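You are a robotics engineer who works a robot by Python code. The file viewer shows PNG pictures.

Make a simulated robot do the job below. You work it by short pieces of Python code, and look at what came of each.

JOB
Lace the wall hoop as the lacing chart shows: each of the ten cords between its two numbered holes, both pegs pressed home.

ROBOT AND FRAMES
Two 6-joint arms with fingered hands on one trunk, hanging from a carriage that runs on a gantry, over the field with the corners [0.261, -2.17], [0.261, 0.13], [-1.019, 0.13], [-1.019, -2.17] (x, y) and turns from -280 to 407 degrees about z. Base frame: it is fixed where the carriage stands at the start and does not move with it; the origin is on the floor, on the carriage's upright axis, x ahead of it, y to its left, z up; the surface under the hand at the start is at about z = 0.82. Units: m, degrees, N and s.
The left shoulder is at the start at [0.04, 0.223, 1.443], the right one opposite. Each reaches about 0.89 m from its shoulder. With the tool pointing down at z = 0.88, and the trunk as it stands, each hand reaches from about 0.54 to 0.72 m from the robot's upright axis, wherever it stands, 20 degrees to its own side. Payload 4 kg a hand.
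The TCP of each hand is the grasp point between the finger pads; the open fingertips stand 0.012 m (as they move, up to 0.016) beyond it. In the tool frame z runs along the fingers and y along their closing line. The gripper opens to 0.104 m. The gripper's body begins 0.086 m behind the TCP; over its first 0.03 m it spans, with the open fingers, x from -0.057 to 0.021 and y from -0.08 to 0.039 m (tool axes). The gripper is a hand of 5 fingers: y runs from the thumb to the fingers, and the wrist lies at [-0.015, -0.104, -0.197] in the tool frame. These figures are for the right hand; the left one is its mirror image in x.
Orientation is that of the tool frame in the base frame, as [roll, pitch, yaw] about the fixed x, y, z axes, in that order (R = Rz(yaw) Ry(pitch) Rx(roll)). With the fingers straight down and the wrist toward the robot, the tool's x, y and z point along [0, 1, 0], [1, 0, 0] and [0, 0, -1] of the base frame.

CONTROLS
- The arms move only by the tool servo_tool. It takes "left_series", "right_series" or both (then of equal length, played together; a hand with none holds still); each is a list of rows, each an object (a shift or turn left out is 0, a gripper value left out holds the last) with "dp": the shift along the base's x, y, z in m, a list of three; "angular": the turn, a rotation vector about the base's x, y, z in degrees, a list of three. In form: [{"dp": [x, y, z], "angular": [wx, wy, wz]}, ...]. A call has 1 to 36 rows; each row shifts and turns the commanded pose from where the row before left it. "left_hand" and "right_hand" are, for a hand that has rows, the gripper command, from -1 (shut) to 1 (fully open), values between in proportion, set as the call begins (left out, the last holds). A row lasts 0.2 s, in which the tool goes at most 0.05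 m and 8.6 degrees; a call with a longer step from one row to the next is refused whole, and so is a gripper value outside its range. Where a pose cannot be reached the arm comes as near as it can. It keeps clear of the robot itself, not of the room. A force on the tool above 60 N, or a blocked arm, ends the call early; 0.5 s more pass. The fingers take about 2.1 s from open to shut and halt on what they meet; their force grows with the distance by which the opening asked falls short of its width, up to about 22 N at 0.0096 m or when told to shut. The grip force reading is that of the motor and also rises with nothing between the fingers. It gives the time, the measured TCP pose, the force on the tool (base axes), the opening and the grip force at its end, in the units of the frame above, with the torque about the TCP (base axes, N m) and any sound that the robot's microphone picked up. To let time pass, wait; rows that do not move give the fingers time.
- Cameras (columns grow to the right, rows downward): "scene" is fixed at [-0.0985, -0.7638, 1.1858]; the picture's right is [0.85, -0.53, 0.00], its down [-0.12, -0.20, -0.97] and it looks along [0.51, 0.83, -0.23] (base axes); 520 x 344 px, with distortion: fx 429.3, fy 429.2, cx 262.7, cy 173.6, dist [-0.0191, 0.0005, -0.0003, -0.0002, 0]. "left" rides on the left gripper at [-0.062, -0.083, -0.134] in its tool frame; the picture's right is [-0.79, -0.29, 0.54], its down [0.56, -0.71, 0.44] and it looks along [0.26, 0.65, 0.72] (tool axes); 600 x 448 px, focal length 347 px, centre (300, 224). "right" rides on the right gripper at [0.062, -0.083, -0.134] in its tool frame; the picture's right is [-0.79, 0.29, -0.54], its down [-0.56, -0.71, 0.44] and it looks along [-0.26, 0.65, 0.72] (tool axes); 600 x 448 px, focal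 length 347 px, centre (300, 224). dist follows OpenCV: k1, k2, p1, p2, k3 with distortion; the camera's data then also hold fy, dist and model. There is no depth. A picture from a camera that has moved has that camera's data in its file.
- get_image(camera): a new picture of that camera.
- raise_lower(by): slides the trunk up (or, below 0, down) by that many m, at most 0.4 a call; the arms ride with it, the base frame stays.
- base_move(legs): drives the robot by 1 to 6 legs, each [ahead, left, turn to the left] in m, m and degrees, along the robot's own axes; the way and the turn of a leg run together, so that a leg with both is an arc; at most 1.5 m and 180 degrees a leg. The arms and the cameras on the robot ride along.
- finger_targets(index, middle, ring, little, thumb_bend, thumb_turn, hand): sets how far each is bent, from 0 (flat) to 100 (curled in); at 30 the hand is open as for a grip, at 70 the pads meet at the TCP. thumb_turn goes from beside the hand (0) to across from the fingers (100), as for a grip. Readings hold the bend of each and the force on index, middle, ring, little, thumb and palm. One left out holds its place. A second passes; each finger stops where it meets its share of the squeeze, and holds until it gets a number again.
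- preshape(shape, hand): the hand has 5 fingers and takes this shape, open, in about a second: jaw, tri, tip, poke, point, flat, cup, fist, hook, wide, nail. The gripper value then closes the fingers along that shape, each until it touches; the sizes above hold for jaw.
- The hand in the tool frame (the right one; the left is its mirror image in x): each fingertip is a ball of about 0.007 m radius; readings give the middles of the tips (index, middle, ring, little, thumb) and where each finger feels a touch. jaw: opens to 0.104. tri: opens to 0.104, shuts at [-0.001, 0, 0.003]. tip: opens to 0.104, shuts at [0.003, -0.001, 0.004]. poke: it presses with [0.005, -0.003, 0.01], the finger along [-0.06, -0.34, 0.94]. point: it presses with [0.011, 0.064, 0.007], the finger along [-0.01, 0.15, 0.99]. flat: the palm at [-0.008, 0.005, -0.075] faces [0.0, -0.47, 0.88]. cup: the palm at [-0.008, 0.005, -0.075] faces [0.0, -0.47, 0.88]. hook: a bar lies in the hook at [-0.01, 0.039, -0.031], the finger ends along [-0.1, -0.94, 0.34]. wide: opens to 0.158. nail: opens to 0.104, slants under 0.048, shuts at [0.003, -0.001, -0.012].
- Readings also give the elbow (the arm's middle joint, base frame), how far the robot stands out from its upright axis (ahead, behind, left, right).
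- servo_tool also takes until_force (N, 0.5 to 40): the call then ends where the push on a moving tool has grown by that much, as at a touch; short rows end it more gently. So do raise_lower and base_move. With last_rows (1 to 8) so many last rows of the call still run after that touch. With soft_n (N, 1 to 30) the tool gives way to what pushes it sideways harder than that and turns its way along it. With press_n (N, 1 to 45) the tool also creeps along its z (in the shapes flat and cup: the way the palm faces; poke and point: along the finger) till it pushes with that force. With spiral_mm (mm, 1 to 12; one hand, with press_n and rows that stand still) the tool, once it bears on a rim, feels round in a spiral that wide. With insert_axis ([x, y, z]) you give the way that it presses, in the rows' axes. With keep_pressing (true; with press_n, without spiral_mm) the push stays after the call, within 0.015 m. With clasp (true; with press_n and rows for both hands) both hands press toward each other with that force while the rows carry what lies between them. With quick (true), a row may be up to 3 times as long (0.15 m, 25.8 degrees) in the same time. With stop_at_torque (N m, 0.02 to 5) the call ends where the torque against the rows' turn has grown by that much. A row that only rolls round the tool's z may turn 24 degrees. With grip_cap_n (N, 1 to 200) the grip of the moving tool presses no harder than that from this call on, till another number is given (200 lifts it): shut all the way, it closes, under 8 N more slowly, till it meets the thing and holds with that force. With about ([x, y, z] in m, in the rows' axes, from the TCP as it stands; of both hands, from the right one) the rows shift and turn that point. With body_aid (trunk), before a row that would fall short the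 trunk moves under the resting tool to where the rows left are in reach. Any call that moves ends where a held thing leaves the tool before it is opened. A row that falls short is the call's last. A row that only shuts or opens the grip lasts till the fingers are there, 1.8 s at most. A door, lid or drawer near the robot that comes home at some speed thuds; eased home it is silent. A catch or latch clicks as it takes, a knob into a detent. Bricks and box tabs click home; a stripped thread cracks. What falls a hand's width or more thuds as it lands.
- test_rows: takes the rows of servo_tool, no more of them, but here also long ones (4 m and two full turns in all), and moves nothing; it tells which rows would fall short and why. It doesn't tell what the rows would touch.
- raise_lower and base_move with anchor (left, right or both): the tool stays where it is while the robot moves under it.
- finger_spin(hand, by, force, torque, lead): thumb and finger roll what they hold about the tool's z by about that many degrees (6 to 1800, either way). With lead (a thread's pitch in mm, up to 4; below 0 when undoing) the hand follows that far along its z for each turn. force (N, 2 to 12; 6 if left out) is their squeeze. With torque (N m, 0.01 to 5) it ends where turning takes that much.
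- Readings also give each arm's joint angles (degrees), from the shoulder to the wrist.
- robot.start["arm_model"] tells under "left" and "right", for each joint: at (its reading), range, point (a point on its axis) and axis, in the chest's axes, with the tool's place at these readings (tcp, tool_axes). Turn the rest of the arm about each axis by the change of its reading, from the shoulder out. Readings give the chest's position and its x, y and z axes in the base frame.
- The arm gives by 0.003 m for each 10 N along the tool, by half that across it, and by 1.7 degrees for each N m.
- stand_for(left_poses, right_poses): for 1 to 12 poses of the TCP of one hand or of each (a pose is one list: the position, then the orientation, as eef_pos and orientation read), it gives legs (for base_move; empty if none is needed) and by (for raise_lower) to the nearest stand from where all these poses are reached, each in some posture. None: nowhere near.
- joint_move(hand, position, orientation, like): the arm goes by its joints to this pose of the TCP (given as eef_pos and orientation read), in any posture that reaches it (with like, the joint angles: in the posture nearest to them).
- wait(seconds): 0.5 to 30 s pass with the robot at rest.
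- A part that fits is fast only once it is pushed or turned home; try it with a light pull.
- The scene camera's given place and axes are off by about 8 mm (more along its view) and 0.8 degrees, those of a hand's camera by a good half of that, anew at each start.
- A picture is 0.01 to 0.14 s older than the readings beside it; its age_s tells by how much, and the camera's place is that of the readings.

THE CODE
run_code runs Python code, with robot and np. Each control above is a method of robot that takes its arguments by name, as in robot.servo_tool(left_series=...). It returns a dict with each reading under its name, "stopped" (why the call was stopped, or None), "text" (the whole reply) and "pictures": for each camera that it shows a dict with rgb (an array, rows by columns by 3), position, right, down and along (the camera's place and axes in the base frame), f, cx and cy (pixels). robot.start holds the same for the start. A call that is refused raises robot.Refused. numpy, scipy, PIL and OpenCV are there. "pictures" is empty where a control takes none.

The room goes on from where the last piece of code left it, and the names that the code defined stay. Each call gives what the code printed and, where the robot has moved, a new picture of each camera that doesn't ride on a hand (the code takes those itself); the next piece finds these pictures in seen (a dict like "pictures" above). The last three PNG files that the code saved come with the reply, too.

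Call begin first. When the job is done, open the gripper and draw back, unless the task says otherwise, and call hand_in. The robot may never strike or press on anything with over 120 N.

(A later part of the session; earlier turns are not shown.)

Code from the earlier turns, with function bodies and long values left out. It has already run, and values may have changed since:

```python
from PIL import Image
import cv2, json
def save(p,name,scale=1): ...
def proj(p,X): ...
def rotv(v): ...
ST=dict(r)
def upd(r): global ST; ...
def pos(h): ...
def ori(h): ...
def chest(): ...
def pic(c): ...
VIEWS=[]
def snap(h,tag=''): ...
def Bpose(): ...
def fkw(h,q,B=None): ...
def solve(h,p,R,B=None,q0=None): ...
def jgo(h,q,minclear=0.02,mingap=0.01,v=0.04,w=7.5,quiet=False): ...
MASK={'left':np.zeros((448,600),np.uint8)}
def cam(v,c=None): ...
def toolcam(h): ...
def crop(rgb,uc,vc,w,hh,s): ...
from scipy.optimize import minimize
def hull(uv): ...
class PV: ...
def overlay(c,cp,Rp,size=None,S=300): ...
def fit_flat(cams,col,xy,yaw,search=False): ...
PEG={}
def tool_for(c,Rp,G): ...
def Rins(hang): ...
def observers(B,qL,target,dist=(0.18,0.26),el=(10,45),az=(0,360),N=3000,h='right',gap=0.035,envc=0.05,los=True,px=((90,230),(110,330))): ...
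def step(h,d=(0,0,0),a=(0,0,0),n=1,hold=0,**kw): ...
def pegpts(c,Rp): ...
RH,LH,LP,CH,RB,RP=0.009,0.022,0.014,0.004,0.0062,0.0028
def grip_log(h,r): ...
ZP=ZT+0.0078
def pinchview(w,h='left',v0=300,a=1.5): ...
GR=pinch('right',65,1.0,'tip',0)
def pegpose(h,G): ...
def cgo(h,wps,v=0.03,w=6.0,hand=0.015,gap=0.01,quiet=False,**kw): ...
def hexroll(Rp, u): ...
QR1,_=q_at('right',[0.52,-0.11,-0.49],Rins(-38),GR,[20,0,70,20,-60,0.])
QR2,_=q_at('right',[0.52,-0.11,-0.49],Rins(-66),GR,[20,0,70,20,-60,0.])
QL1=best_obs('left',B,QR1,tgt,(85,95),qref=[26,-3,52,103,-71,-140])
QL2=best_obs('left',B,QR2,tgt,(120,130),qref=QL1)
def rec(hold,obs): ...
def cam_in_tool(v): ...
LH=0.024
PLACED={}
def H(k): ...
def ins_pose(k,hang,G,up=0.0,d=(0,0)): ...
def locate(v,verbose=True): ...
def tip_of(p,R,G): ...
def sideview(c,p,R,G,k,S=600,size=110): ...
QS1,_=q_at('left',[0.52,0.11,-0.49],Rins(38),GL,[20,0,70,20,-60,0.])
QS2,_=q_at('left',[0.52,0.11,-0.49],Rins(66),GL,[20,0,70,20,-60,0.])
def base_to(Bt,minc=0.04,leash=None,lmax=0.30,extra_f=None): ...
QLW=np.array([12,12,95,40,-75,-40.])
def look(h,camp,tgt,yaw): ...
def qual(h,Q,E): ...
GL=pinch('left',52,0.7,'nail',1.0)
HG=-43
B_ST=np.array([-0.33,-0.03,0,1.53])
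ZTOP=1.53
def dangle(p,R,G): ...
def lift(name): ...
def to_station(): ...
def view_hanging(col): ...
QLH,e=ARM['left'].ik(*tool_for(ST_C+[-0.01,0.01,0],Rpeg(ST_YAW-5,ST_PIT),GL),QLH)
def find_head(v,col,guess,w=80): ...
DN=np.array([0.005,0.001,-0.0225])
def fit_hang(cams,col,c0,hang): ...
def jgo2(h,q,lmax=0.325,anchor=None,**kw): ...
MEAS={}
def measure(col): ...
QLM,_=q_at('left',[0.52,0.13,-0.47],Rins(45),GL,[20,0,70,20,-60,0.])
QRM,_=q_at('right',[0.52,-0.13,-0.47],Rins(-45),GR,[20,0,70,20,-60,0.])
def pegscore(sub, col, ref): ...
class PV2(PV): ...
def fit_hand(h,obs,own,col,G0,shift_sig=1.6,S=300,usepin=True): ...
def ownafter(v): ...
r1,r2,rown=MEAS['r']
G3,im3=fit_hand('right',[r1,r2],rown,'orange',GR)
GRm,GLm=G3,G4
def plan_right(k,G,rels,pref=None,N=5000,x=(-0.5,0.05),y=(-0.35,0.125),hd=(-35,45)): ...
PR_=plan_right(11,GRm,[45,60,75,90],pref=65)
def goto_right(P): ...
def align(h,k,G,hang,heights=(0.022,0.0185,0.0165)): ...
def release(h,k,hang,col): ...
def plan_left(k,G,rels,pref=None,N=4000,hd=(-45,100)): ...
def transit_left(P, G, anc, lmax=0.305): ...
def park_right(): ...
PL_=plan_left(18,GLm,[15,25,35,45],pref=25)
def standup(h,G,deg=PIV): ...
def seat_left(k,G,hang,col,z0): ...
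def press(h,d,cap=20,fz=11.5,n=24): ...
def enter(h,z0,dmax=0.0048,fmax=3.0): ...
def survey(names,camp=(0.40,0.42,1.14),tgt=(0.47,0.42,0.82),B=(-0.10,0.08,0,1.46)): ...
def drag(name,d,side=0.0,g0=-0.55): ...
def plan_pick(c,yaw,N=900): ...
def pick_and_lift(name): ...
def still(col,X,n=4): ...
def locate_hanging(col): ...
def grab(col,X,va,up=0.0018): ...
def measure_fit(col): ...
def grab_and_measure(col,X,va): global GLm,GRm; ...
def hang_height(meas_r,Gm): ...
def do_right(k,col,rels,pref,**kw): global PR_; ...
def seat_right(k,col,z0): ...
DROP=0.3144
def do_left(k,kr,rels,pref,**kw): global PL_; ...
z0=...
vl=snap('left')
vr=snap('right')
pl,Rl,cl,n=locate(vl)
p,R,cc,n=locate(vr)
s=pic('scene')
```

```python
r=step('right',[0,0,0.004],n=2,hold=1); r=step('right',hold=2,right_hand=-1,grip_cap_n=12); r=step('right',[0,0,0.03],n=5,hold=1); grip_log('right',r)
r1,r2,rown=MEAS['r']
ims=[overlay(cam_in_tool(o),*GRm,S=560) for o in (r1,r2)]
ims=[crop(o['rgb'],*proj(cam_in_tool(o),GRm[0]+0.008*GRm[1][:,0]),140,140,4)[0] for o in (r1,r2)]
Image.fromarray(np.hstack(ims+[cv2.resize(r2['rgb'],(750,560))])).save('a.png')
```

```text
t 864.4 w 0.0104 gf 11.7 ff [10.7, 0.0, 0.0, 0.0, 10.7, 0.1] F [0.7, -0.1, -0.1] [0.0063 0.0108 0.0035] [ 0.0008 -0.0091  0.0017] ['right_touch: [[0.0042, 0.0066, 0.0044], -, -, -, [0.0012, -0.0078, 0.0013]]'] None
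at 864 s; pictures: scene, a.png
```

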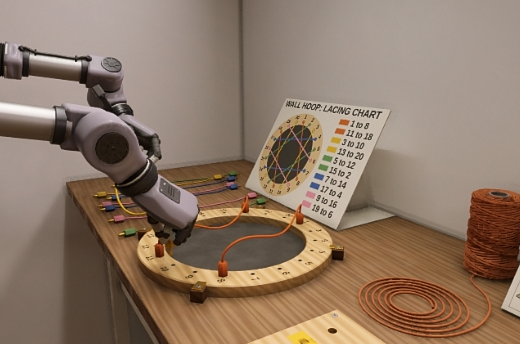

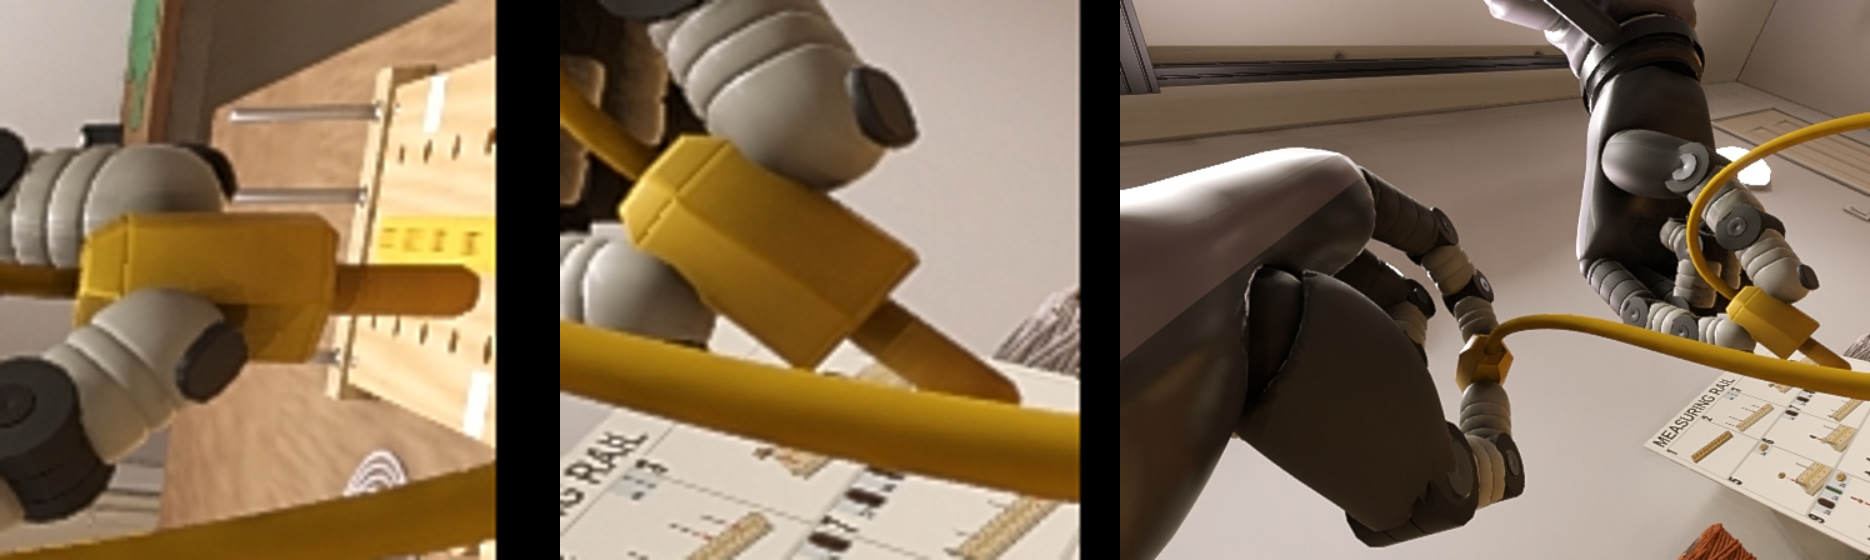

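```python
rs=[v for v in VIEWS[MEAS['r'][1]['i']:] if v['h']=='right']; print([(v['i'],v['tp'].round(3).tolist()) for v in rs])
tc=toolcam('right'); out=[]
for v in (rown,rs[2],snap('right')):
    im,f,_=crop(v['rgb'],292,290,70,70,8)
    hd,pn=pegpts(GRm[0],GRm[1]@rotv([26,0,0])); cv2.polylines(im,[np.round(f(hull(proj(tc,hd)))).astype(np.int32)],True,(0,255,255),1); cv2.polylines(im,[np.round(f(proj(tc,hd[12:]))).astype(np.int32)],True,(255,0,0),1); out.append(im)
Image.fromarray(np.hstack(out)).save('a.png')
```

```text
[(145, [0.131, -0.083, 0.882]), (146, [0.132, -0.083, 0.879]), (147, [0.131, -0.083, 0.878]), (150, [0.132, -0.081, 0.863])]
at 868 s; pictures: a.png
```

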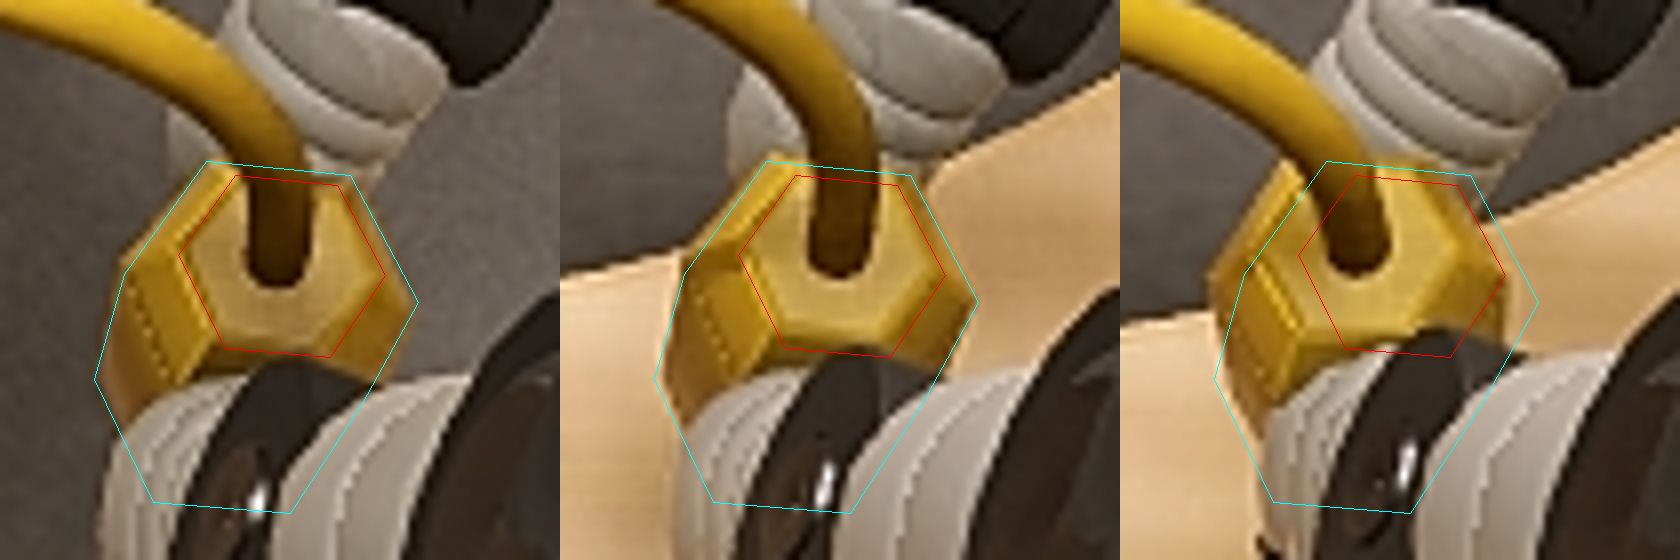

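```python
def rehang():
    step('right',[0,0,0.07],n=4); upd(robot.raise_lower(by=float(ZTOP-Bpose()[3]))) if ZTOP-Bpose()[3]>0.005 else None
    try: jgo2('right',QRM,lmax=0.31); jgo2('left',QLM,lmax=0.31)
    except RuntimeError as e: jgo2('left',QLM,lmax=0.31); jgo2('right',QRM,lmax=0.31)
    base_to(B_ST)
    p,R=fkw('left',QLH); cN=dangle(p,R,GL)+DN; cN[2]=(p+R@GL[0])[2]-DROP
    q,e=solve('right',*tool_for(cN+[0,0,0.03],Rins(HG),GR),None,[50,-11,45,26,-76,-21.]); qm,e2=solve('left',p+[-0.01,0.07,-0.05],R,None,QLH); print(q,e,e2)
    jgo2('left',QS2); jgo2('right',q); jgo2('left',qm); cgo('left',[(p,R)],v=0.015,quiet=True)
    step('right',[0,0,-0.022],n=5,hold=2); r=step('right',hold=5,right_hand=-0.2); upd(robot.wait(seconds=1))
    R=ori('right'); step('right',-0.04*R[:,2]+0.02*Rins(HG)[:,2],n=6)
rehang(); X,va=locate_hanging('yellow'); save(va,'a.png')
```

```text
base [-0.331 -0.03  -0.034  1.53 ] clear 0.197
[ 46.4225 -14.0753  51.4319  22.7281 -77.9051 -17.4352] 6.384469683753658e-08 2.4972439164803445e-07
swing px [0. 0. 0. 0.] at [ 0.2951 -0.0328  1.0943] [0.43, 0.43]
at 920 s; pictures: scene, a.png
```

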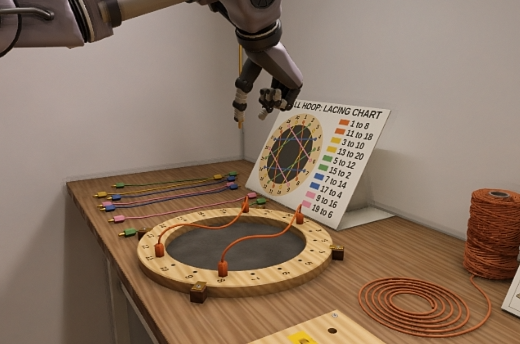

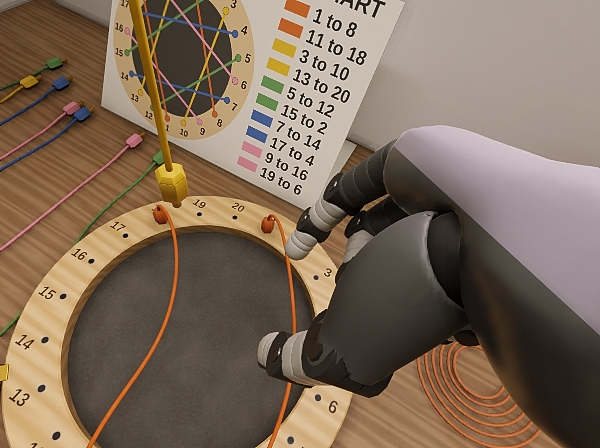

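```python
def fit_hang(cams,col,c0,hang):
    pv=[PV(c,col,c0,0.028,False) for c in cams]; R0=Rins(hang)
    def f(x,soft): return -sum(p.score(c0+np.r_[x[:2],0]/1000,R0@rotv([x[2]*6,0,0]),soft) for p in pv)
    def nm(x,soft,st): return minimize(f,x,args=(soft,),method='Nelder-Mead',options=dict(initial_simplex=np.vstack([x,x+np.eye(3)*st]),xatol=0.04,fatol=2e-3,maxfev=250))
    o=nm(np.zeros(3),1.2,2.5); o=min([nm(np.r_[o.x[:2],ro],0.45,0.8) for ro in (0,5)],key=lambda o:o.fun)
    return c0+np.r_[o.x[:2],0]/1000,R0@rotv([o.x[2]*6,0,0]),-o.fun/len(pv)
def grab(col,X,va,up=0.0012):
    zN=0.5*(pegpose('left',GL)[0][2]-DROP)+0.5*(1.0885+Bpose()[3]-1.529); print('height',round(zN,4),'seen',round(X[2],4))
    if abs(zN-X[2])>0.011: raise RuntimeError('height differs')
    ca=cam(va); d=X-ca['position']; X=ca['position']+d*(zN-ca['position'][2])/d[2]
    P,R=tool_for(X,Rins(HG),GR); cgo('right',[(P-0.055*R[:,2]+0.012*Rins(HG)[:,2],R)],quiet=True); upd(robot.wait(seconds=1)); vb=snap('right')
    c_,R_,sc=fit_hang([cam(vb)],col,X,HG); print('hang fit',((c_-X)*1000).round(1),round(sc,1),'flat off',round(hexroll(R_,Rins(HG)[:,1])))
    if np.linalg.norm(c_-X)>0.012 or sc<1.0: raise RuntimeError('hanging peg fit doubtful')
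    P,R=tool_for(c_+[0,0,up],Rins(HG),GR); cgo('right',[(P-0.02*R[:,2],R),(P,R)],v=0.01,quiet=True); upd(robot.wait(seconds=0.5)); vc=snap('right')
    cc=cam(vc); c3,R3,sc3=fit_hang([cc],col,c_,HG); out=[overlay(cam(va),c_,R_,S=300),overlay(cam(vb),c_,R_,S=300),overlay(cc,c3,R3,S=300)]
    tc=toolcam('right'); Rc=np.array([cc['right'],cc['down'],cc['along']]).T; Rt=np.array([tc['right'],tc['down'],tc['along']]).T
    Rw=Rc@Rt.T; pw=cc['position']-Rw@tc['position']; d=c3+[0,0,up]-(pw+Rw@GR[0]); d[2]*=0.6; print('centre by',(d*1000).round(1),'flat off',round(hexroll(R3,Rins(HG)[:,1])))
    step('right',d,hold=3,right_hand=-0.5); out.append(cv2.resize(pinchview(snap('right'),'right',a=1.1),(300,300)))
    r=step('right',hold=3,right_hand=-1,grip_cap_n=4); r=step('right',hold=3); out.append(cv2.resize(pinchview(snap('right'),'right',a=1.1),(300,300)))
    r=step('right',hold=4,right_hand=-1,grip_cap_n=14); grip_log('right',r); out.append(cv2.resize(pinchview(snap('right'),'right',a=1.1),(300,300)))
    return np.hstack(out)
c0,C0=chest(); tgt=c0+C0@np.array([0.52,-0.11,-0.50])
O=observers(Bpose(),QR2,tgt,dist=(0.175,0.2),el=(-8,8),az=(118,130),los=False,N=5000,h='left',gap=0.03,px=((85,115),(170,200)))
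sq=qual('left',O['Q'],np.zeros(len(O['Q']))); i=np.argmax(np.minimum(sq,0.7)-0.003*np.abs(O['Q']-QL2).sum(1)); QL2b=O['Q'][i]; print(QL2b.round(),QL2.round(),sq[i],O['az'][i],O['d'][i],O['px'][i])
def measure(col):
    step('left',[-0.01,0.07,-0.05],n=4)
    jgo2('left',QS2); jgo2('right',QRM); jgo2('left',QS1)
    jgo2('right',QL1); l1=rec('left','right'); lown=snap('left'); jgo2('left',QS2); jgo2('right',QL2); l2=rec('left','right')
    jgo2('right',QRM); jgo2('left',QLM); jgo2('right',QR1); jgo2('left',QL1); r1=rec('right','left'); rown=snap('right'); jgo2('right',QR2); jgo2('left',QL2b); r2=rec('right','left')
    jgo2('left',QLM)
    MEAS.update(l=(l1,l2,lown),r=(r1,r2,rown))
grab_and_measure('yellow',X,va)
```

```text
[  19.   -2.   49.  122.  -63. -141.] [  19.   -4.   51.  123.  -68. -144.] 0.8592055987542028 118.59141395478451 0.19998556139304136 [489.6427 193.2189]
height 1.0893 seen 1.0943
hang fit [-2.3 -2.1  0. ] 8.1 flat off 22
centre by [ 0.6 -1.2 -0.1] flat off 25
t 929.5 w 0.012 gf 13.7 ff [12.7, 0.0, 0.0, 0.1, 12.7, 0.1] F [0.26, 0.21, 0.06] [0.0064 0.0108 0.004 ] [-0.002  -0.0121  0.0014] ['right_touch: [[0.0052, 0.0068, 0.0042], -, -, -, [0.0001, -0.0081, 0.0019]]'] None
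left in hand: d [ 1.1  1.5 -0. ] tip [1.  1.  2.4] tilt [-5.4 -1.2] roll 38 shifts [ 0.6  3.2 -1.6  1.6] score [8.6, 11.4, 3.7]
right in hand: d [-1.1 -1.1 -1.1] tip [-1.1 -1.2 -2.8] tilt [ 3.9 -0.1] roll 25 shifts [ 1.3 -0.4 -2.8  1.2] score [9.6, 10.2, 3.1]
at 966 s; pictures: scene, b.png
```

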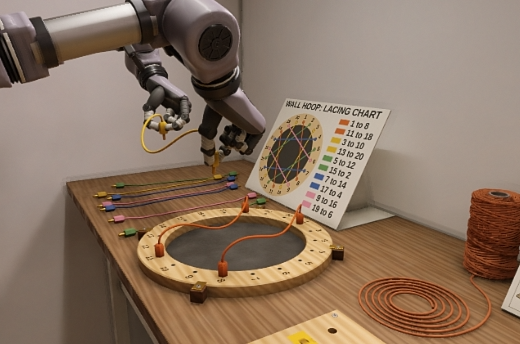

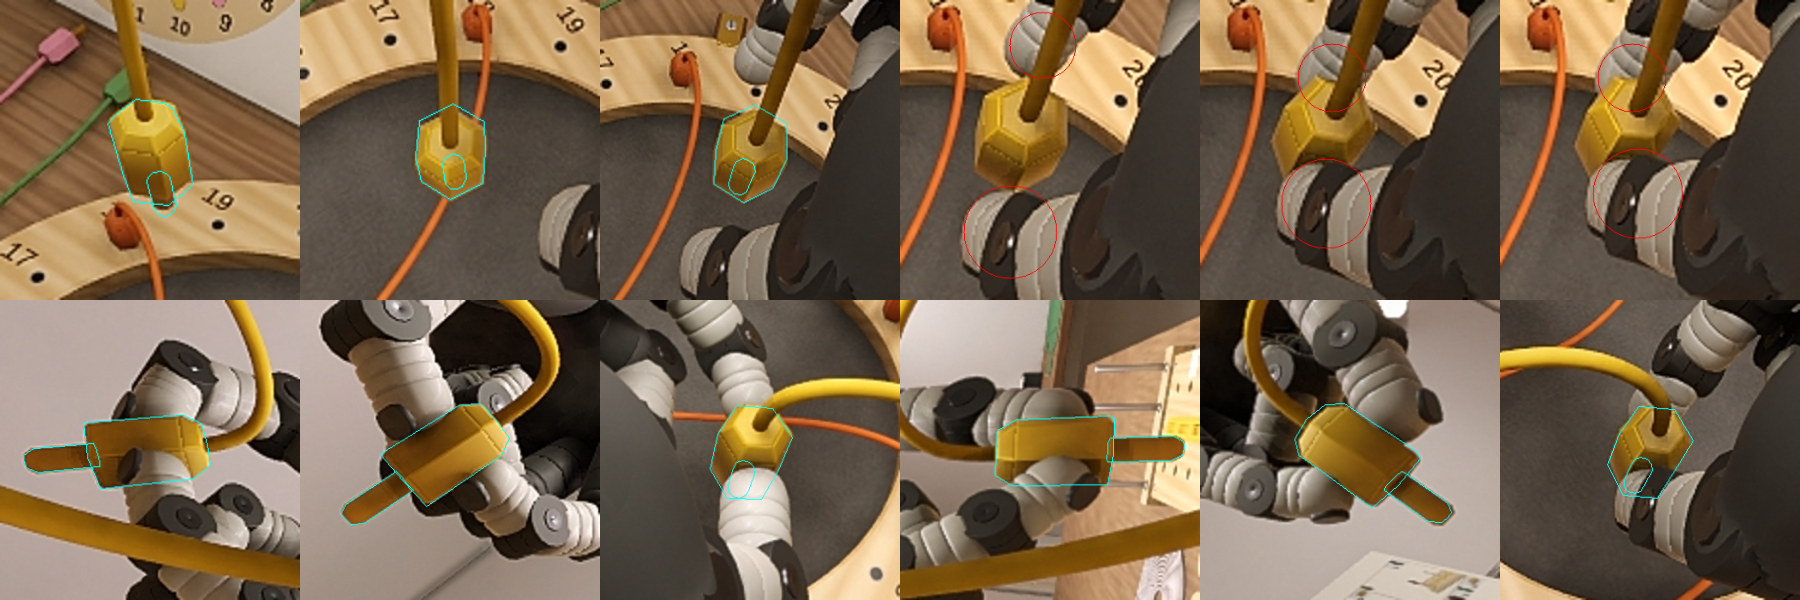

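```python
def drifted(h,G,ref,now):
    tc=toolcam(h); bk=G[0]-0.012*G[1][:,0]; uv=proj(tc,bk); x0,y0=int(uv[0])-19,int(uv[1])-6
    def ft(v):
        im=v['rgb'].astype(np.float32)+8; L=np.log(im.sum(2)); L=L-cv2.GaussianBlur(L,(0,0),4); return L
    T=ft(ref)[y0:y0+20,x0+3:x0+36]; S=ft(now)[y0-7:y0+27,x0-4:x0+43]; m=cv2.matchTemplate(S,T,cv2.TM_CCOEFF_NORMED); j=np.unravel_index(m.argmax(),m.shape)
    if min(j)==0 or max(j)==14 or m.max()<0.45: print('  drift unknown',m.max().round(2)); return G
    sub=lambda a,b,c:0.5*(a-c)/(a-2*b+c); d=np.array([j[1]-7+sub(*m[j[0],j[1]-1:j[1]+2]),j[0]-7+sub(*m[j[0]-1:j[0]+2,j[1]])])
    gm=0.55*ref['tips'][0]+0.45*ref['tips'][4]; ax=G[1][:,1]
    J=np.array([proj(tc,bk+0.001*ax)-uv,proj(tc,gm+rotv(ax)@(bk-gm))-uv]).T; a,b=np.linalg.solve(J,d); b*=0.6 if abs(b)<2.5 else 1
    print('  drift px',d.round(1),'ncc',m.max().round(2),'side mm',a.round(2),'pivot deg',b.round(1))
    Rr=rotv(ax*b); return gm+Rr@(G[0]-gm)+0.001*a*ax,Rr@G[1]
def align(h,k,G,hang,heights=(0.022,0.0185,0.016)):
    cgo(h,[ins_pose(k,hang,G,0.05),ins_pose(k,hang,G,heights[0])],v=0.015,hand=0.001,quiet=True); step(h,hold=1)
    for i,u in enumerate(heights):
        own=snap(h)
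        if i==0: G=drifted(h,G,MEAS[h[0]][2],own)
        p,R,cc,n=locate(own,False); e=tip_of(p,R,G)-H(k); g=1.0 if n>=2 else 0.6
        print('  tip over hole',k,(e*1000).round(1),'marks',n,'reading',((tip_of(own['tp'],own['tR'],G)-H(k))*1000).round(1))
        if i+1<len(heights): step(h,[-g*e[0],-g*e[1],heights[i+1]-LP-e[2]],hold=2)
    if np.linalg.norm(e[:2])>0.0006: step(h,[-0.7*g*e[0],-0.7*g*e[1],0],hold=1)
    return own,cc,e[2]
def enter(h,z0,dmax=0.0048,fmax=3.1,tries=8):
    off=np.zeros(2); seen_=[]; d=-z0
    for t in range(tries):
        log=[]; ok=True
        while d<dmax-1e-4:
            dz=min(0.0012 if d>-0.001 else 0.002,dmax-d); r=step(h,[0,0,-dz],hold=2); d+=dz; F=np.array(r[h+'_mean force']); log.append(f"{d*1000:.1f}:{F.round(1).tolist()}")
            if F[2]>fmax or np.linalg.norm(F[:2])>2.6: ok=False; break
        print('  enter',(off*1000).round(1),' '.join(log[-3:]),r[h+'_finger forces'])
        if ok: return d,F
        if max(r[h+'_finger forces'][1:4])>1.0: print('  curled finger touches'); return (d if d>0.003 else 0),F
        seen_.append(off.copy()); u=F[:2]/max(np.linalg.norm(F[:2]),1e-6)
        if np.linalg.norm(F[:2])>0.6 and t<2: new=off+0.0013*u
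        else:
            C=[rr*np.array([np.cos(a),np.sin(a)]) for rr in (0.0018,0.003) for a in np.arange(8)*np.pi/4]
            new=max(C,key=lambda c:min(min(np.linalg.norm(c-s) for s in seen_),0.0017)-0.3*np.linalg.norm(c))
        step(h,[0,0,d+0.0015],n=2); step(h,np.r_[new-off,0],hold=1); d=-0.0015; off=new
    return 0,F
def press(h,d,cap=20,fz=11.5,n=24):
    r=step(h,hold=4,**{h+'_hand':-1},grip_cap_n=cap); F=np.array(r[h+'_mean force']); log=[]; z0=pos(h)[2]; snapd=False; after=0; tot=np.zeros(2)
    for i in range(n):
        lat=np.clip(F[:2]*0.00035,-0.001,0.001)*(np.linalg.norm(F[:2])>0.6); dz=0.0014 if (F[2]<6 and not snapd) else 0.0008 if F[2]<fz else 0
        if np.linalg.norm(tot+lat)>0.004: lat*=0
        tot+=lat; r=step(h,[lat[0],lat[1],-dz],hold=2); F=np.array(r[h+'_mean force']); dd=d+z0-pos(h)[2]
        log.append(f"{dd*1000:.1f}:{F[2]:.1f}/{np.linalg.norm(F[:2]):.1f}"+(' '+r['heard'].upper() if r.get('heard') else ''))
        after+=snapd
        if r.get('heard') and 'snap' in r['heard']: snapd=True
        if snapd and (F[2]>9.5 or after>=4): break
        if dd>0.0185 or F[2]>16 or (dd<0.0065 and F[2]>7): break
    print('  press',' '.join(log),r[h+'_finger forces'],'side shift',(tot*1000).round(1))
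    return snapd
z0=do_right(10,'yellow',[35,45,55,65],55); ok=seat_right(10,'yellow',z0)
```

```text
right plan 10 B [-0.508  0.028 10.091  1.443] rel 55.0 scores 0.71 0.71 qR [ 20.  -6.  55. -20. -41.  59.] qL [ 43. -10.  47.  38. -79. -23.] gaps [ 13.  29. 155.] n 287
other order: leash 0.361
base [-0.506  0.029 10.014  1.443] clear 0.113
  drift px [ 0.7 -0.1] ncc 0.82 side mm 0.1 pivot deg 0.8
  tip over hole 10 [-0.6  0.9  8.3] marks 5 reading [-0.3  1.5  8.3]
  tip over hole 10 [0.4 0.5 4.4] marks 5 reading [-0.1  0.8  4.4]
  tip over hole 10 [-0.4 -0.7  2.5] marks 4 reading [-0.3 -0.9  3.1]
  enter [0. 0.] 3.1:[-0.3, 0.5, 0.7] 4.3:[-0.8, 0.2, 2.2] 4.8:[-0.6, 0.2, 2.8] [12.8, 0.0, 0.1, 0.0, 13.7, 0.1]
  press 7.5:2.3/0.7 9.3:2.2/1.2 9.8:3.4/0.7 11.0:4.3/0.6 10.4:5.6/1.2 10.8:7.1/2.0 11.0:7.8/1.0 11.1:7.6/0.7 13.7:6.0/0.7 14.8:5.8/0.4 SNAP 16.3:5.9/0.4 16.4:7.3/0.4 16.6:9.5/0.7 16.6:9.7/1.0 [19.4, 0.1, 0.0, 0.0, 20.9, 0.1] side shift [-2.3  1.5]
  released None None [-0.4, 0.0, -0.2] {}
at 1002 s; pictures: scene, a.png, b.png
```

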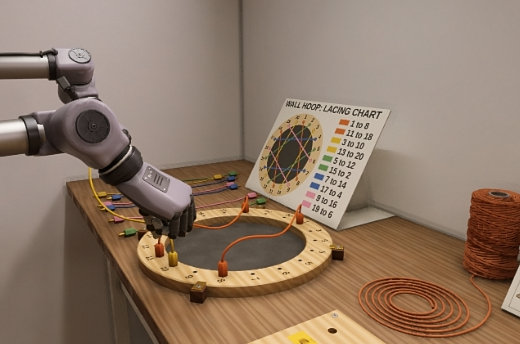

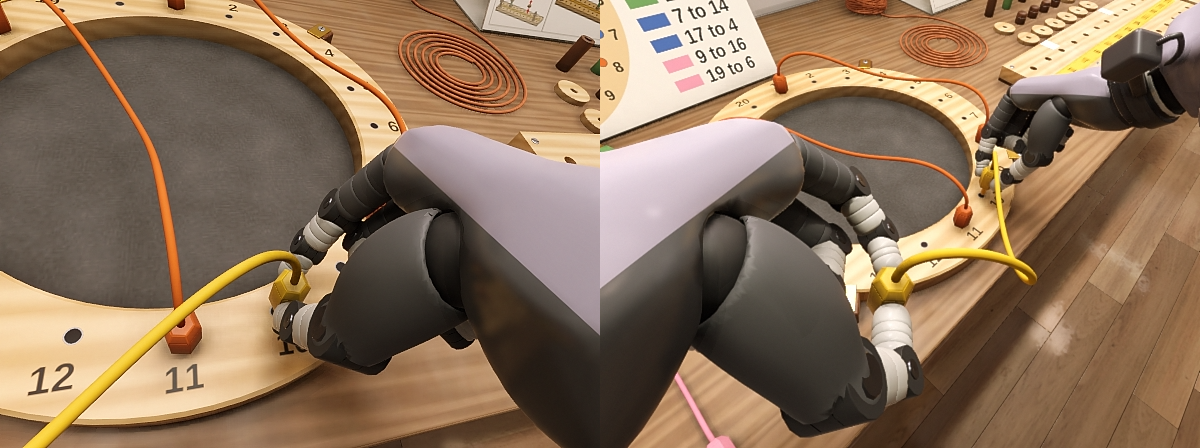

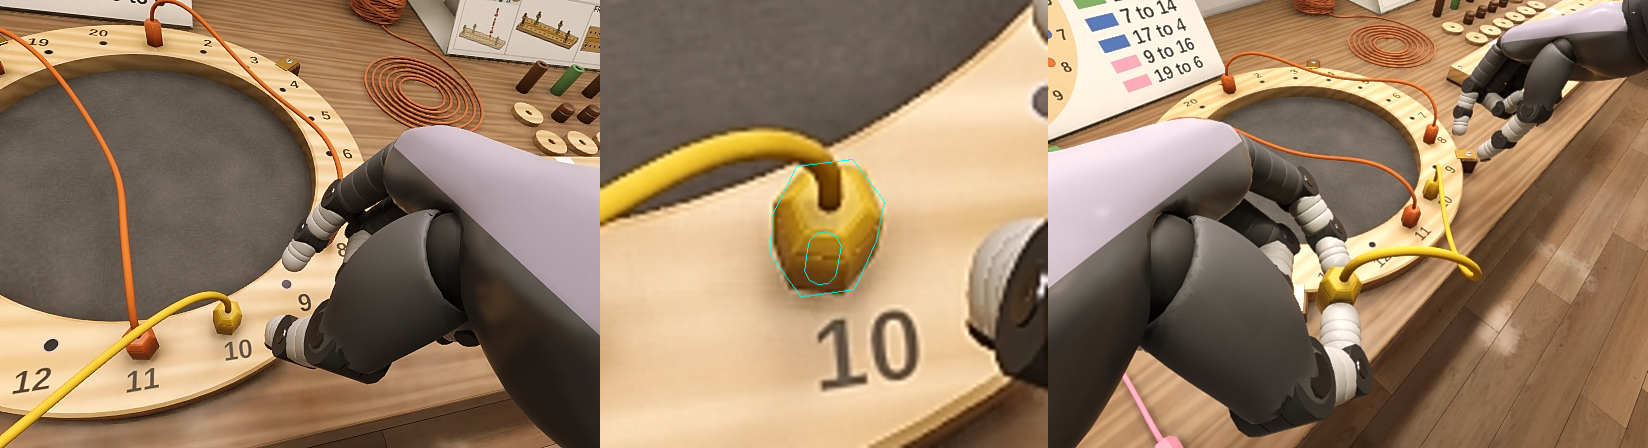

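```python
z0=do_left(3,10,[60,75,90,100],80)
print(z0)
```

```text
left plan 3 B [ -0.125  -0.146 -11.549   1.421] rel 75.0 score 0.95 q [ 31.   3.  46.  53. -76. -30.] [ 19.  -3.  68.  30. -69. -29.] gaps [-2. 24. 32.]
transit margin 0.003 tzax
  drift px [-0.7  0.7] ncc 0.85 side mm 0.27 pivot deg 1.1
  tip over hole 3 [-0.2 -0.3  7.8] marks 3 reading [ 0.8 -0.9  8. ]
  tip over hole 3 [0.4 0.7 4.8] marks 2 reading [0.2 1.1 4.8]
  tip over hole 3 [-0.1 -0.1  2. ] marks 2 reading [ 0.5 -1.1  3.2]
0.0019781073733005083
at 1018 s; pictures: scene, a.png
```

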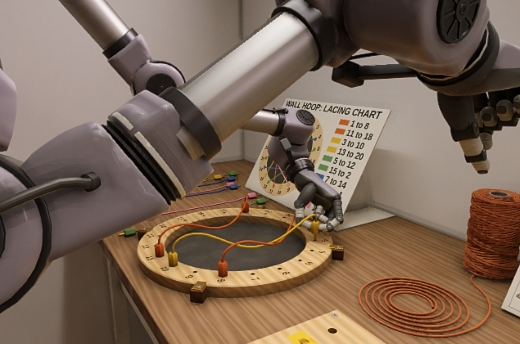

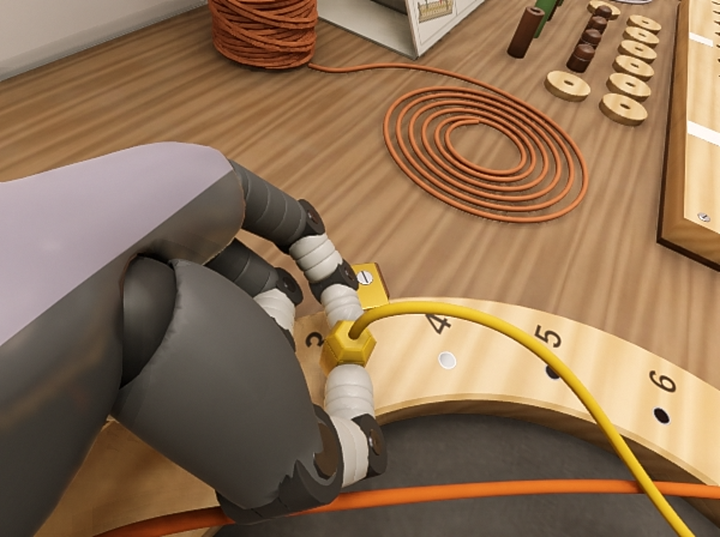

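```python
im=seat_left(3,GLm,PL_['hang'],'yellow',z0)
print(PLACED)
if im is not None:
    from PIL import Image
    (im if hasattr(im,'save') else Image.fromarray(im)).save('b.png')
```

```text
enter [0. 0.] 2.4:[-0.3, 0.3, 0.4] 3.6:[-0.4, 0.0, 1.0] 4.2:[-0.2, -0.2, 1.0] [8.2, 0.1, 0.1, 0.0, 8.3, 0.0]
  standup [[0.2, -0.4, 1.1], [0.4, -0.8, 1.4], [0.4, -0.5, 0.7], [0.8, -1.2, 1.4]] [6.6, 0.0, 0.0, 0.0, 5.1, 0.0] 0.0089
  press 7.7:1.9/1.0 9.4:2.5/0.7 11.0:4.1/1.1 10.9:5.6/0.9 11.4:6.4/0.6 13.6:6.4/0.4 13.2:6.2/0.5 13.8:5.8/0.7 16.1:6.2/0.8 SNAP 16.6:7.1/1.0 17.2:9.5/0.8 17.3:9.4/0.4 17.4:11.7/1.8 [21.8, 0.1, 0.1, 0.0, 23.3, 0.1] side shift [-1.3 -0.5]
  released None None [-0.3, -0.3, 1.1] {}
{8: 'orange', 1: 'orange', 11: 'orange', 18: 'orange', 10: 'yellow', 3: 'yellow'}
at 1046 s; pictures: scene, b.png
```

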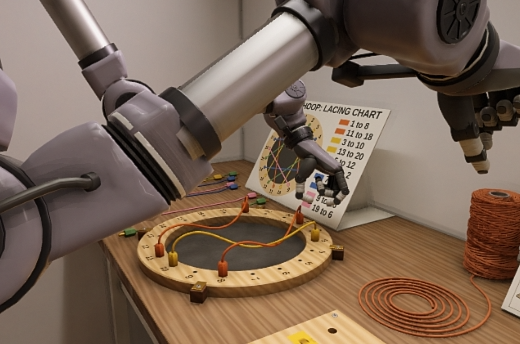

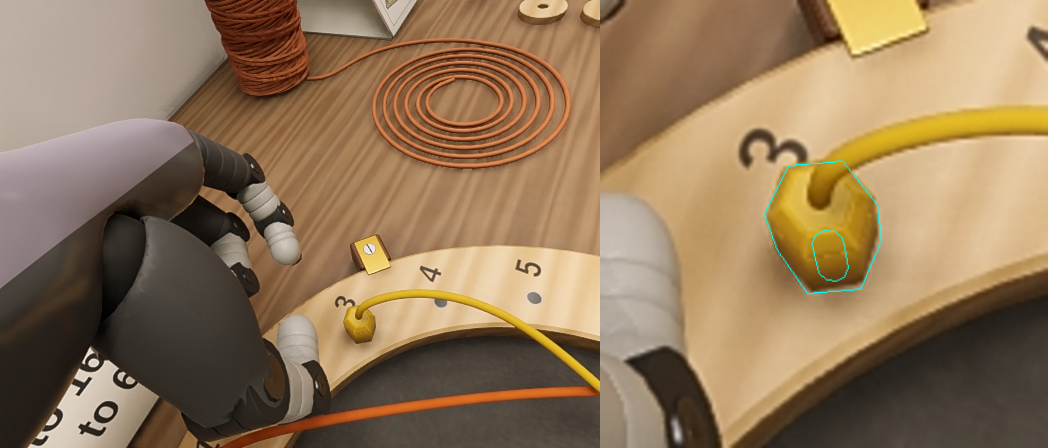

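```python
import inspect
im=survey(['yellow2F','green1F','green2F','blue1F','blue2F','pink1F','pink2F'])
Image.fromarray(im).save('a.png')
```

```text
base [-0.101  0.078 -0.149  1.46 ] clear 0.089
left jgo None q [ 14.6  21.8  86.1  37.  -84.3  32.3] dq 0.7 t 1055.1
yellow2F hidden
green1F [0.4759 0.1882] 2.7 9.5 [-0.  -0.3]
green2F hidden
blue1F [0.4793 0.3527] 3.3 7.2 [-0. -1.]
blue2F hidden
pink1F [0.4802 0.2452] 0.7 9.1 [-0.  -3.9]
pink2F [0.4797 0.3762] 1.0 8.9 [-0.2 -0.9]
at 1056 s; pictures: scene, a.png
```

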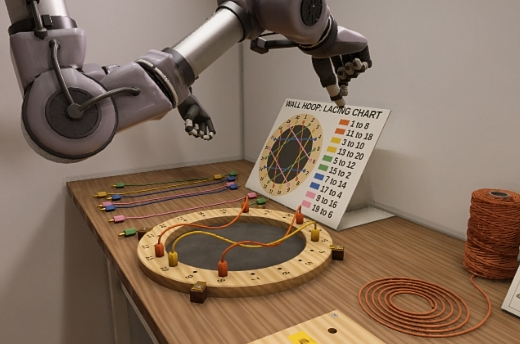

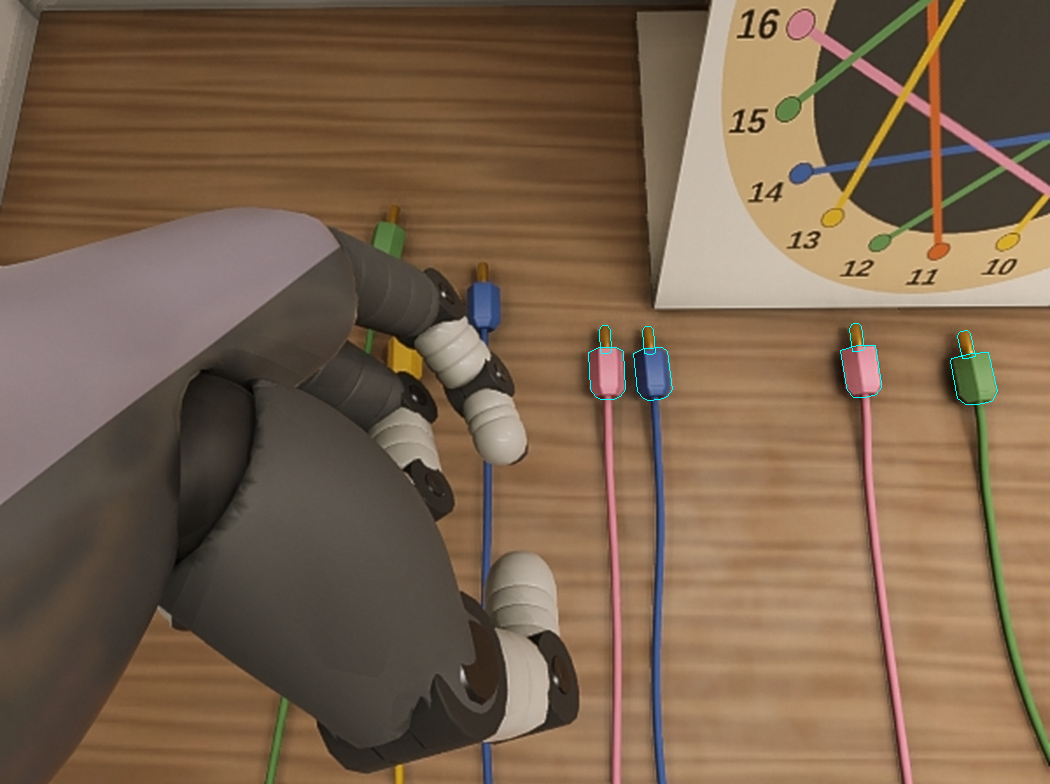

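```python
v=look('left',(0.38,0.53,1.10),(0.44,0.53,0.82),0); c=cam(v); im=np.array(Image.fromarray(v['rgb']).resize((1050,784),Image.LANCZOS))
for n in ['yellow2F','green2F','blue2F']:
    uv=proj(c,np.r_[PEG[n][0],ZP])
    if not(15<uv[0]<585 and 15<uv[1]<433) or MASK['left'][int(uv[1]),int(uv[0])]: print(n,'hidden'); continue
    xy,yaw,sc=fit_flat([c],n[:-2],*PEG[n]); print(n,xy,round(yaw,1),round(sc,1),((xy-PEG[n][0])*1000).round(1)); PEG[n]=(xy,yaw)
    for P_ in pegpts(np.r_[xy,ZP],rotv([0,0,yaw])): cv2.polylines(im,[np.round((hull(proj(c,P_))+.5)*1.75-.5).astype(np.int32)],True,(0,255,255),1)
Image.fromarray(im).save('a.png')
```

```text
left jgo None q [ 17.6  32.2  67.1  49.4 -75.7  18.2] dq 0.4 t 1056.8
yellow2F [0.4878 0.4813] 1.4 8.9 [2.  0.2]
green2F [0.551  0.4945] -9.0 8.4 [ 0.4 -0.3]
blue2F [0.5167 0.4411] 1.4 8.0 [ 0.4 -0.3]
at 1057 s; pictures: scene, a.png
```

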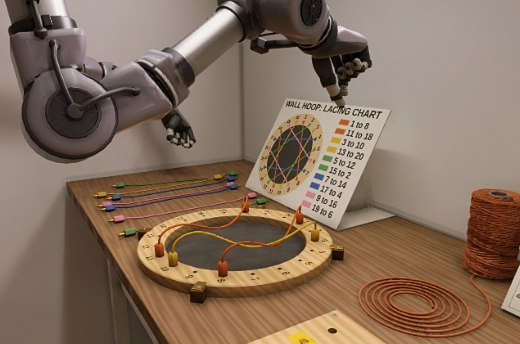

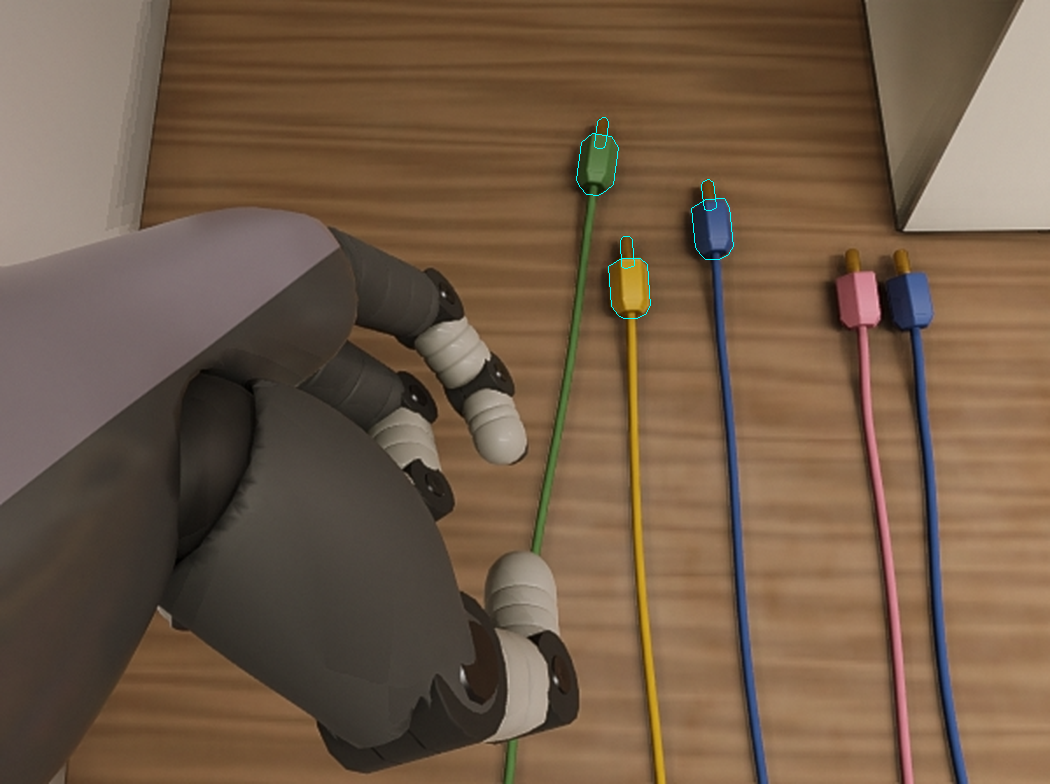

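```python
im=drag('green2F',np.array([-0.012,0.05]))
Image.fromarray(im).save('a.png')
```

```text
pick stand [ -0.006   0.112 -11.5     1.414] 0.19 -0.03 hand [0.0605, 0.0418, 0.0118]
drag path [0.93] [  16.   36.   55.   81.  -68. -115.]
Traceback (most recent call last):
  File "code116", line 1, in <module>
    im=drag('green2F',np.array([-0.012,0.05]))
  File "code98", line 10, in drag
    setshape('left','tip',g0); qh,e=solve('left',w[0][0]+[-0.03,0,0.07],w[0][1],Bp,q0); jgo('left',qh,quiet=True); base_to(Bp)
                                                                                        ~~~^^^^^^^^^^^^^^^^^^^^^^
  File "code15", line 20, in jgo
    if cl.min()<minclear or g<mingap: raise RuntimeError(f'jgo clearance {cl} gap {g}')
                                      ^^^^^^^^^^^^^^^^^^^^^^^^^^^^^^^^^^^^^^^^^^^^^^^^^
RuntimeError: jgo clearance [-0.0214  0.0212] gap 0.4118759298492919
at 1061 s; pictures: scene
```

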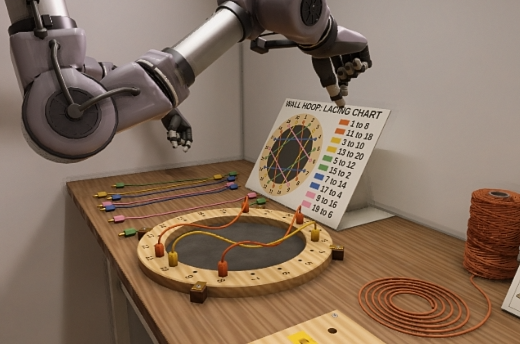

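```python
jgo('left',QLW,quiet=True)
im=drag('yellow2F',np.array([-0.048,-0.004]),side=-0.001)
Image.fromarray(im).save('a.png')
```

```text
pick stand [-0.001  0.066  8.187  1.43 ] 0.8 0.8 hand [0.0599, 0.0388, 0.0088]
drag path [0.98] [  26.   19.   50.   62.  -70. -115.]
base [-0.002  0.065  8.187  1.428] clear 0.08
yellow2F [0.4871 0.4814] 1.7 5.9
down [[0.4893, 0.4645, 0.8293], [0.4853, 0.5017, 0.8306]] [0.0, 0.0, 0.0, 0.0, 0.0, 0.0] []
t 1085.2 w 0.0089 gf 3.3 ff [7.2, 0.1, 0.0, 0.0, 3.9, 0.0] F [-2.89, 0.31, 10.66] [-0.0072  0.0133  0.0037] [ 0.0024 -0.0122  0.0043] ['left_touch: [[-0.0075, 0.0113, 0.0087], -, -, -, [-0.0005, -0.0088, 0.0062]]'] None
t 1088.4 w 0.009 gf 3.2 ff [6.9, 0.0, 0.0, 0.1, 5.0, 0.0] F [2.6, 0.1, 6.2] [-0.0072  0.0133  0.0037] [ 0.0033 -0.0133  0.0029] ['left_touch: [[-0.0073, 0.01, 0.008], -, -, -, [-0.0001, -0.0077, 0.0066]]'] None
yellow2F [0.4422 0.4779] -5.5 6.6
at 1092 s; pictures: scene, a.png
```

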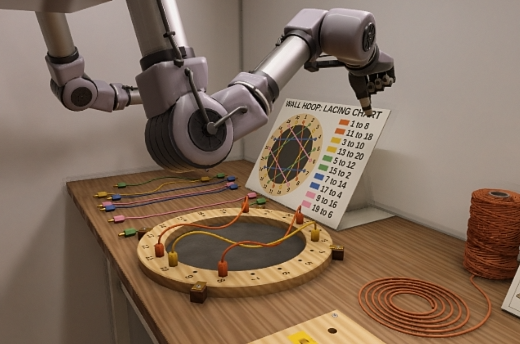

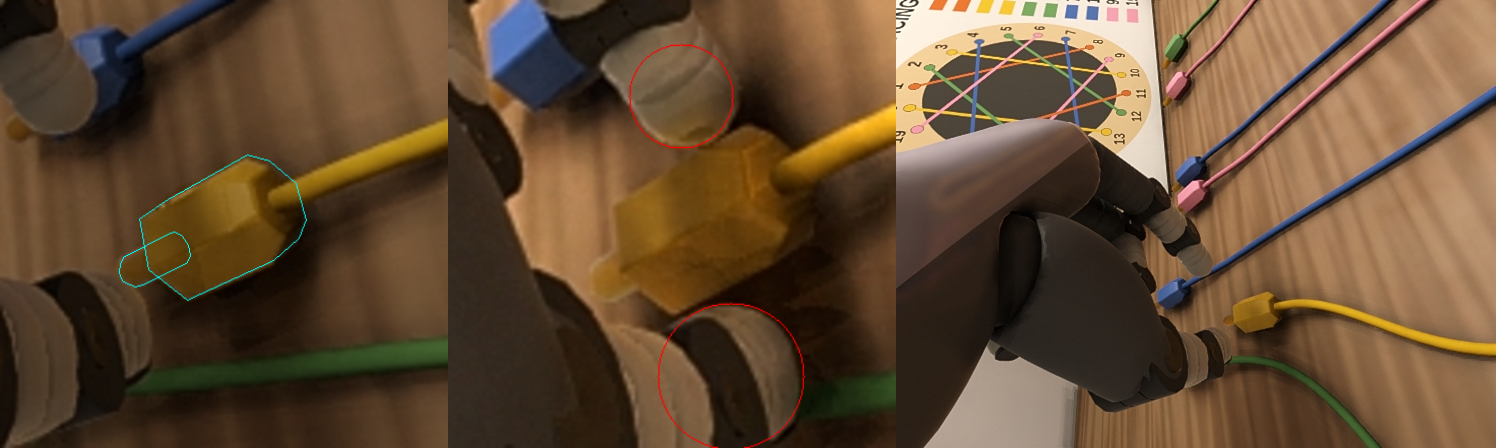

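```python
def survey2(names,camp,tgt,B=(-0.10,0.08,0,1.46),up=True):
    if up: step('left',[0,0,0.05],n=2)
    if B is not None: base_to(B)
    jgo('left',QLW,quiet=True)
    v=look('left',camp,tgt,0); c=cam(v); im=np.array(Image.fromarray(v['rgb']).resize((1050,784),Image.LANCZOS))
    for n in names:
        uv=proj(c,np.r_[PEG[n][0],ZP])
        if not(15<uv[0]<585 and 15<uv[1]<433) or MASK['left'][int(uv[1]),int(uv[0])]: print(n,'hidden'); continue
        xy,yaw,sc=fit_flat([c],n[:-2],*PEG[n]); print(n,xy,round(yaw,1),round(sc,1),((xy-PEG[n][0])*1000).round(1)); PEG[n]=(xy,yaw)
        for P_ in pegpts(np.r_[xy,ZP],rotv([0,0,yaw])): cv2.polylines(im,[np.round((hull(proj(c,P_))+.5)*1.75-.5).astype(np.int32)],True,(0,255,255),1)
    return im
im=survey2(['yellow2F','green2F','blue2F'],(0.33,0.55,1.13),(0.38,0.55,0.82))
Image.fromarray(im).save('a.png')
```

```text
base [-0.101  0.08   0.143  1.46 ] clear 0.08
left jgo None q [  5.5  41.3  82.4  57.4 -77.7  26.6] dq 0.3 t 1101.3
yellow2F [0.4422 0.4795] -5.6 8.8 [-0.   1.6]
green2F [0.682  0.5025] -105.0 -0.0 [131.   8.]
blue2F [0.5165 0.4415] 1.9 8.0 [-0.2  0.4]
at 1102 s; pictures: scene, a.png
```

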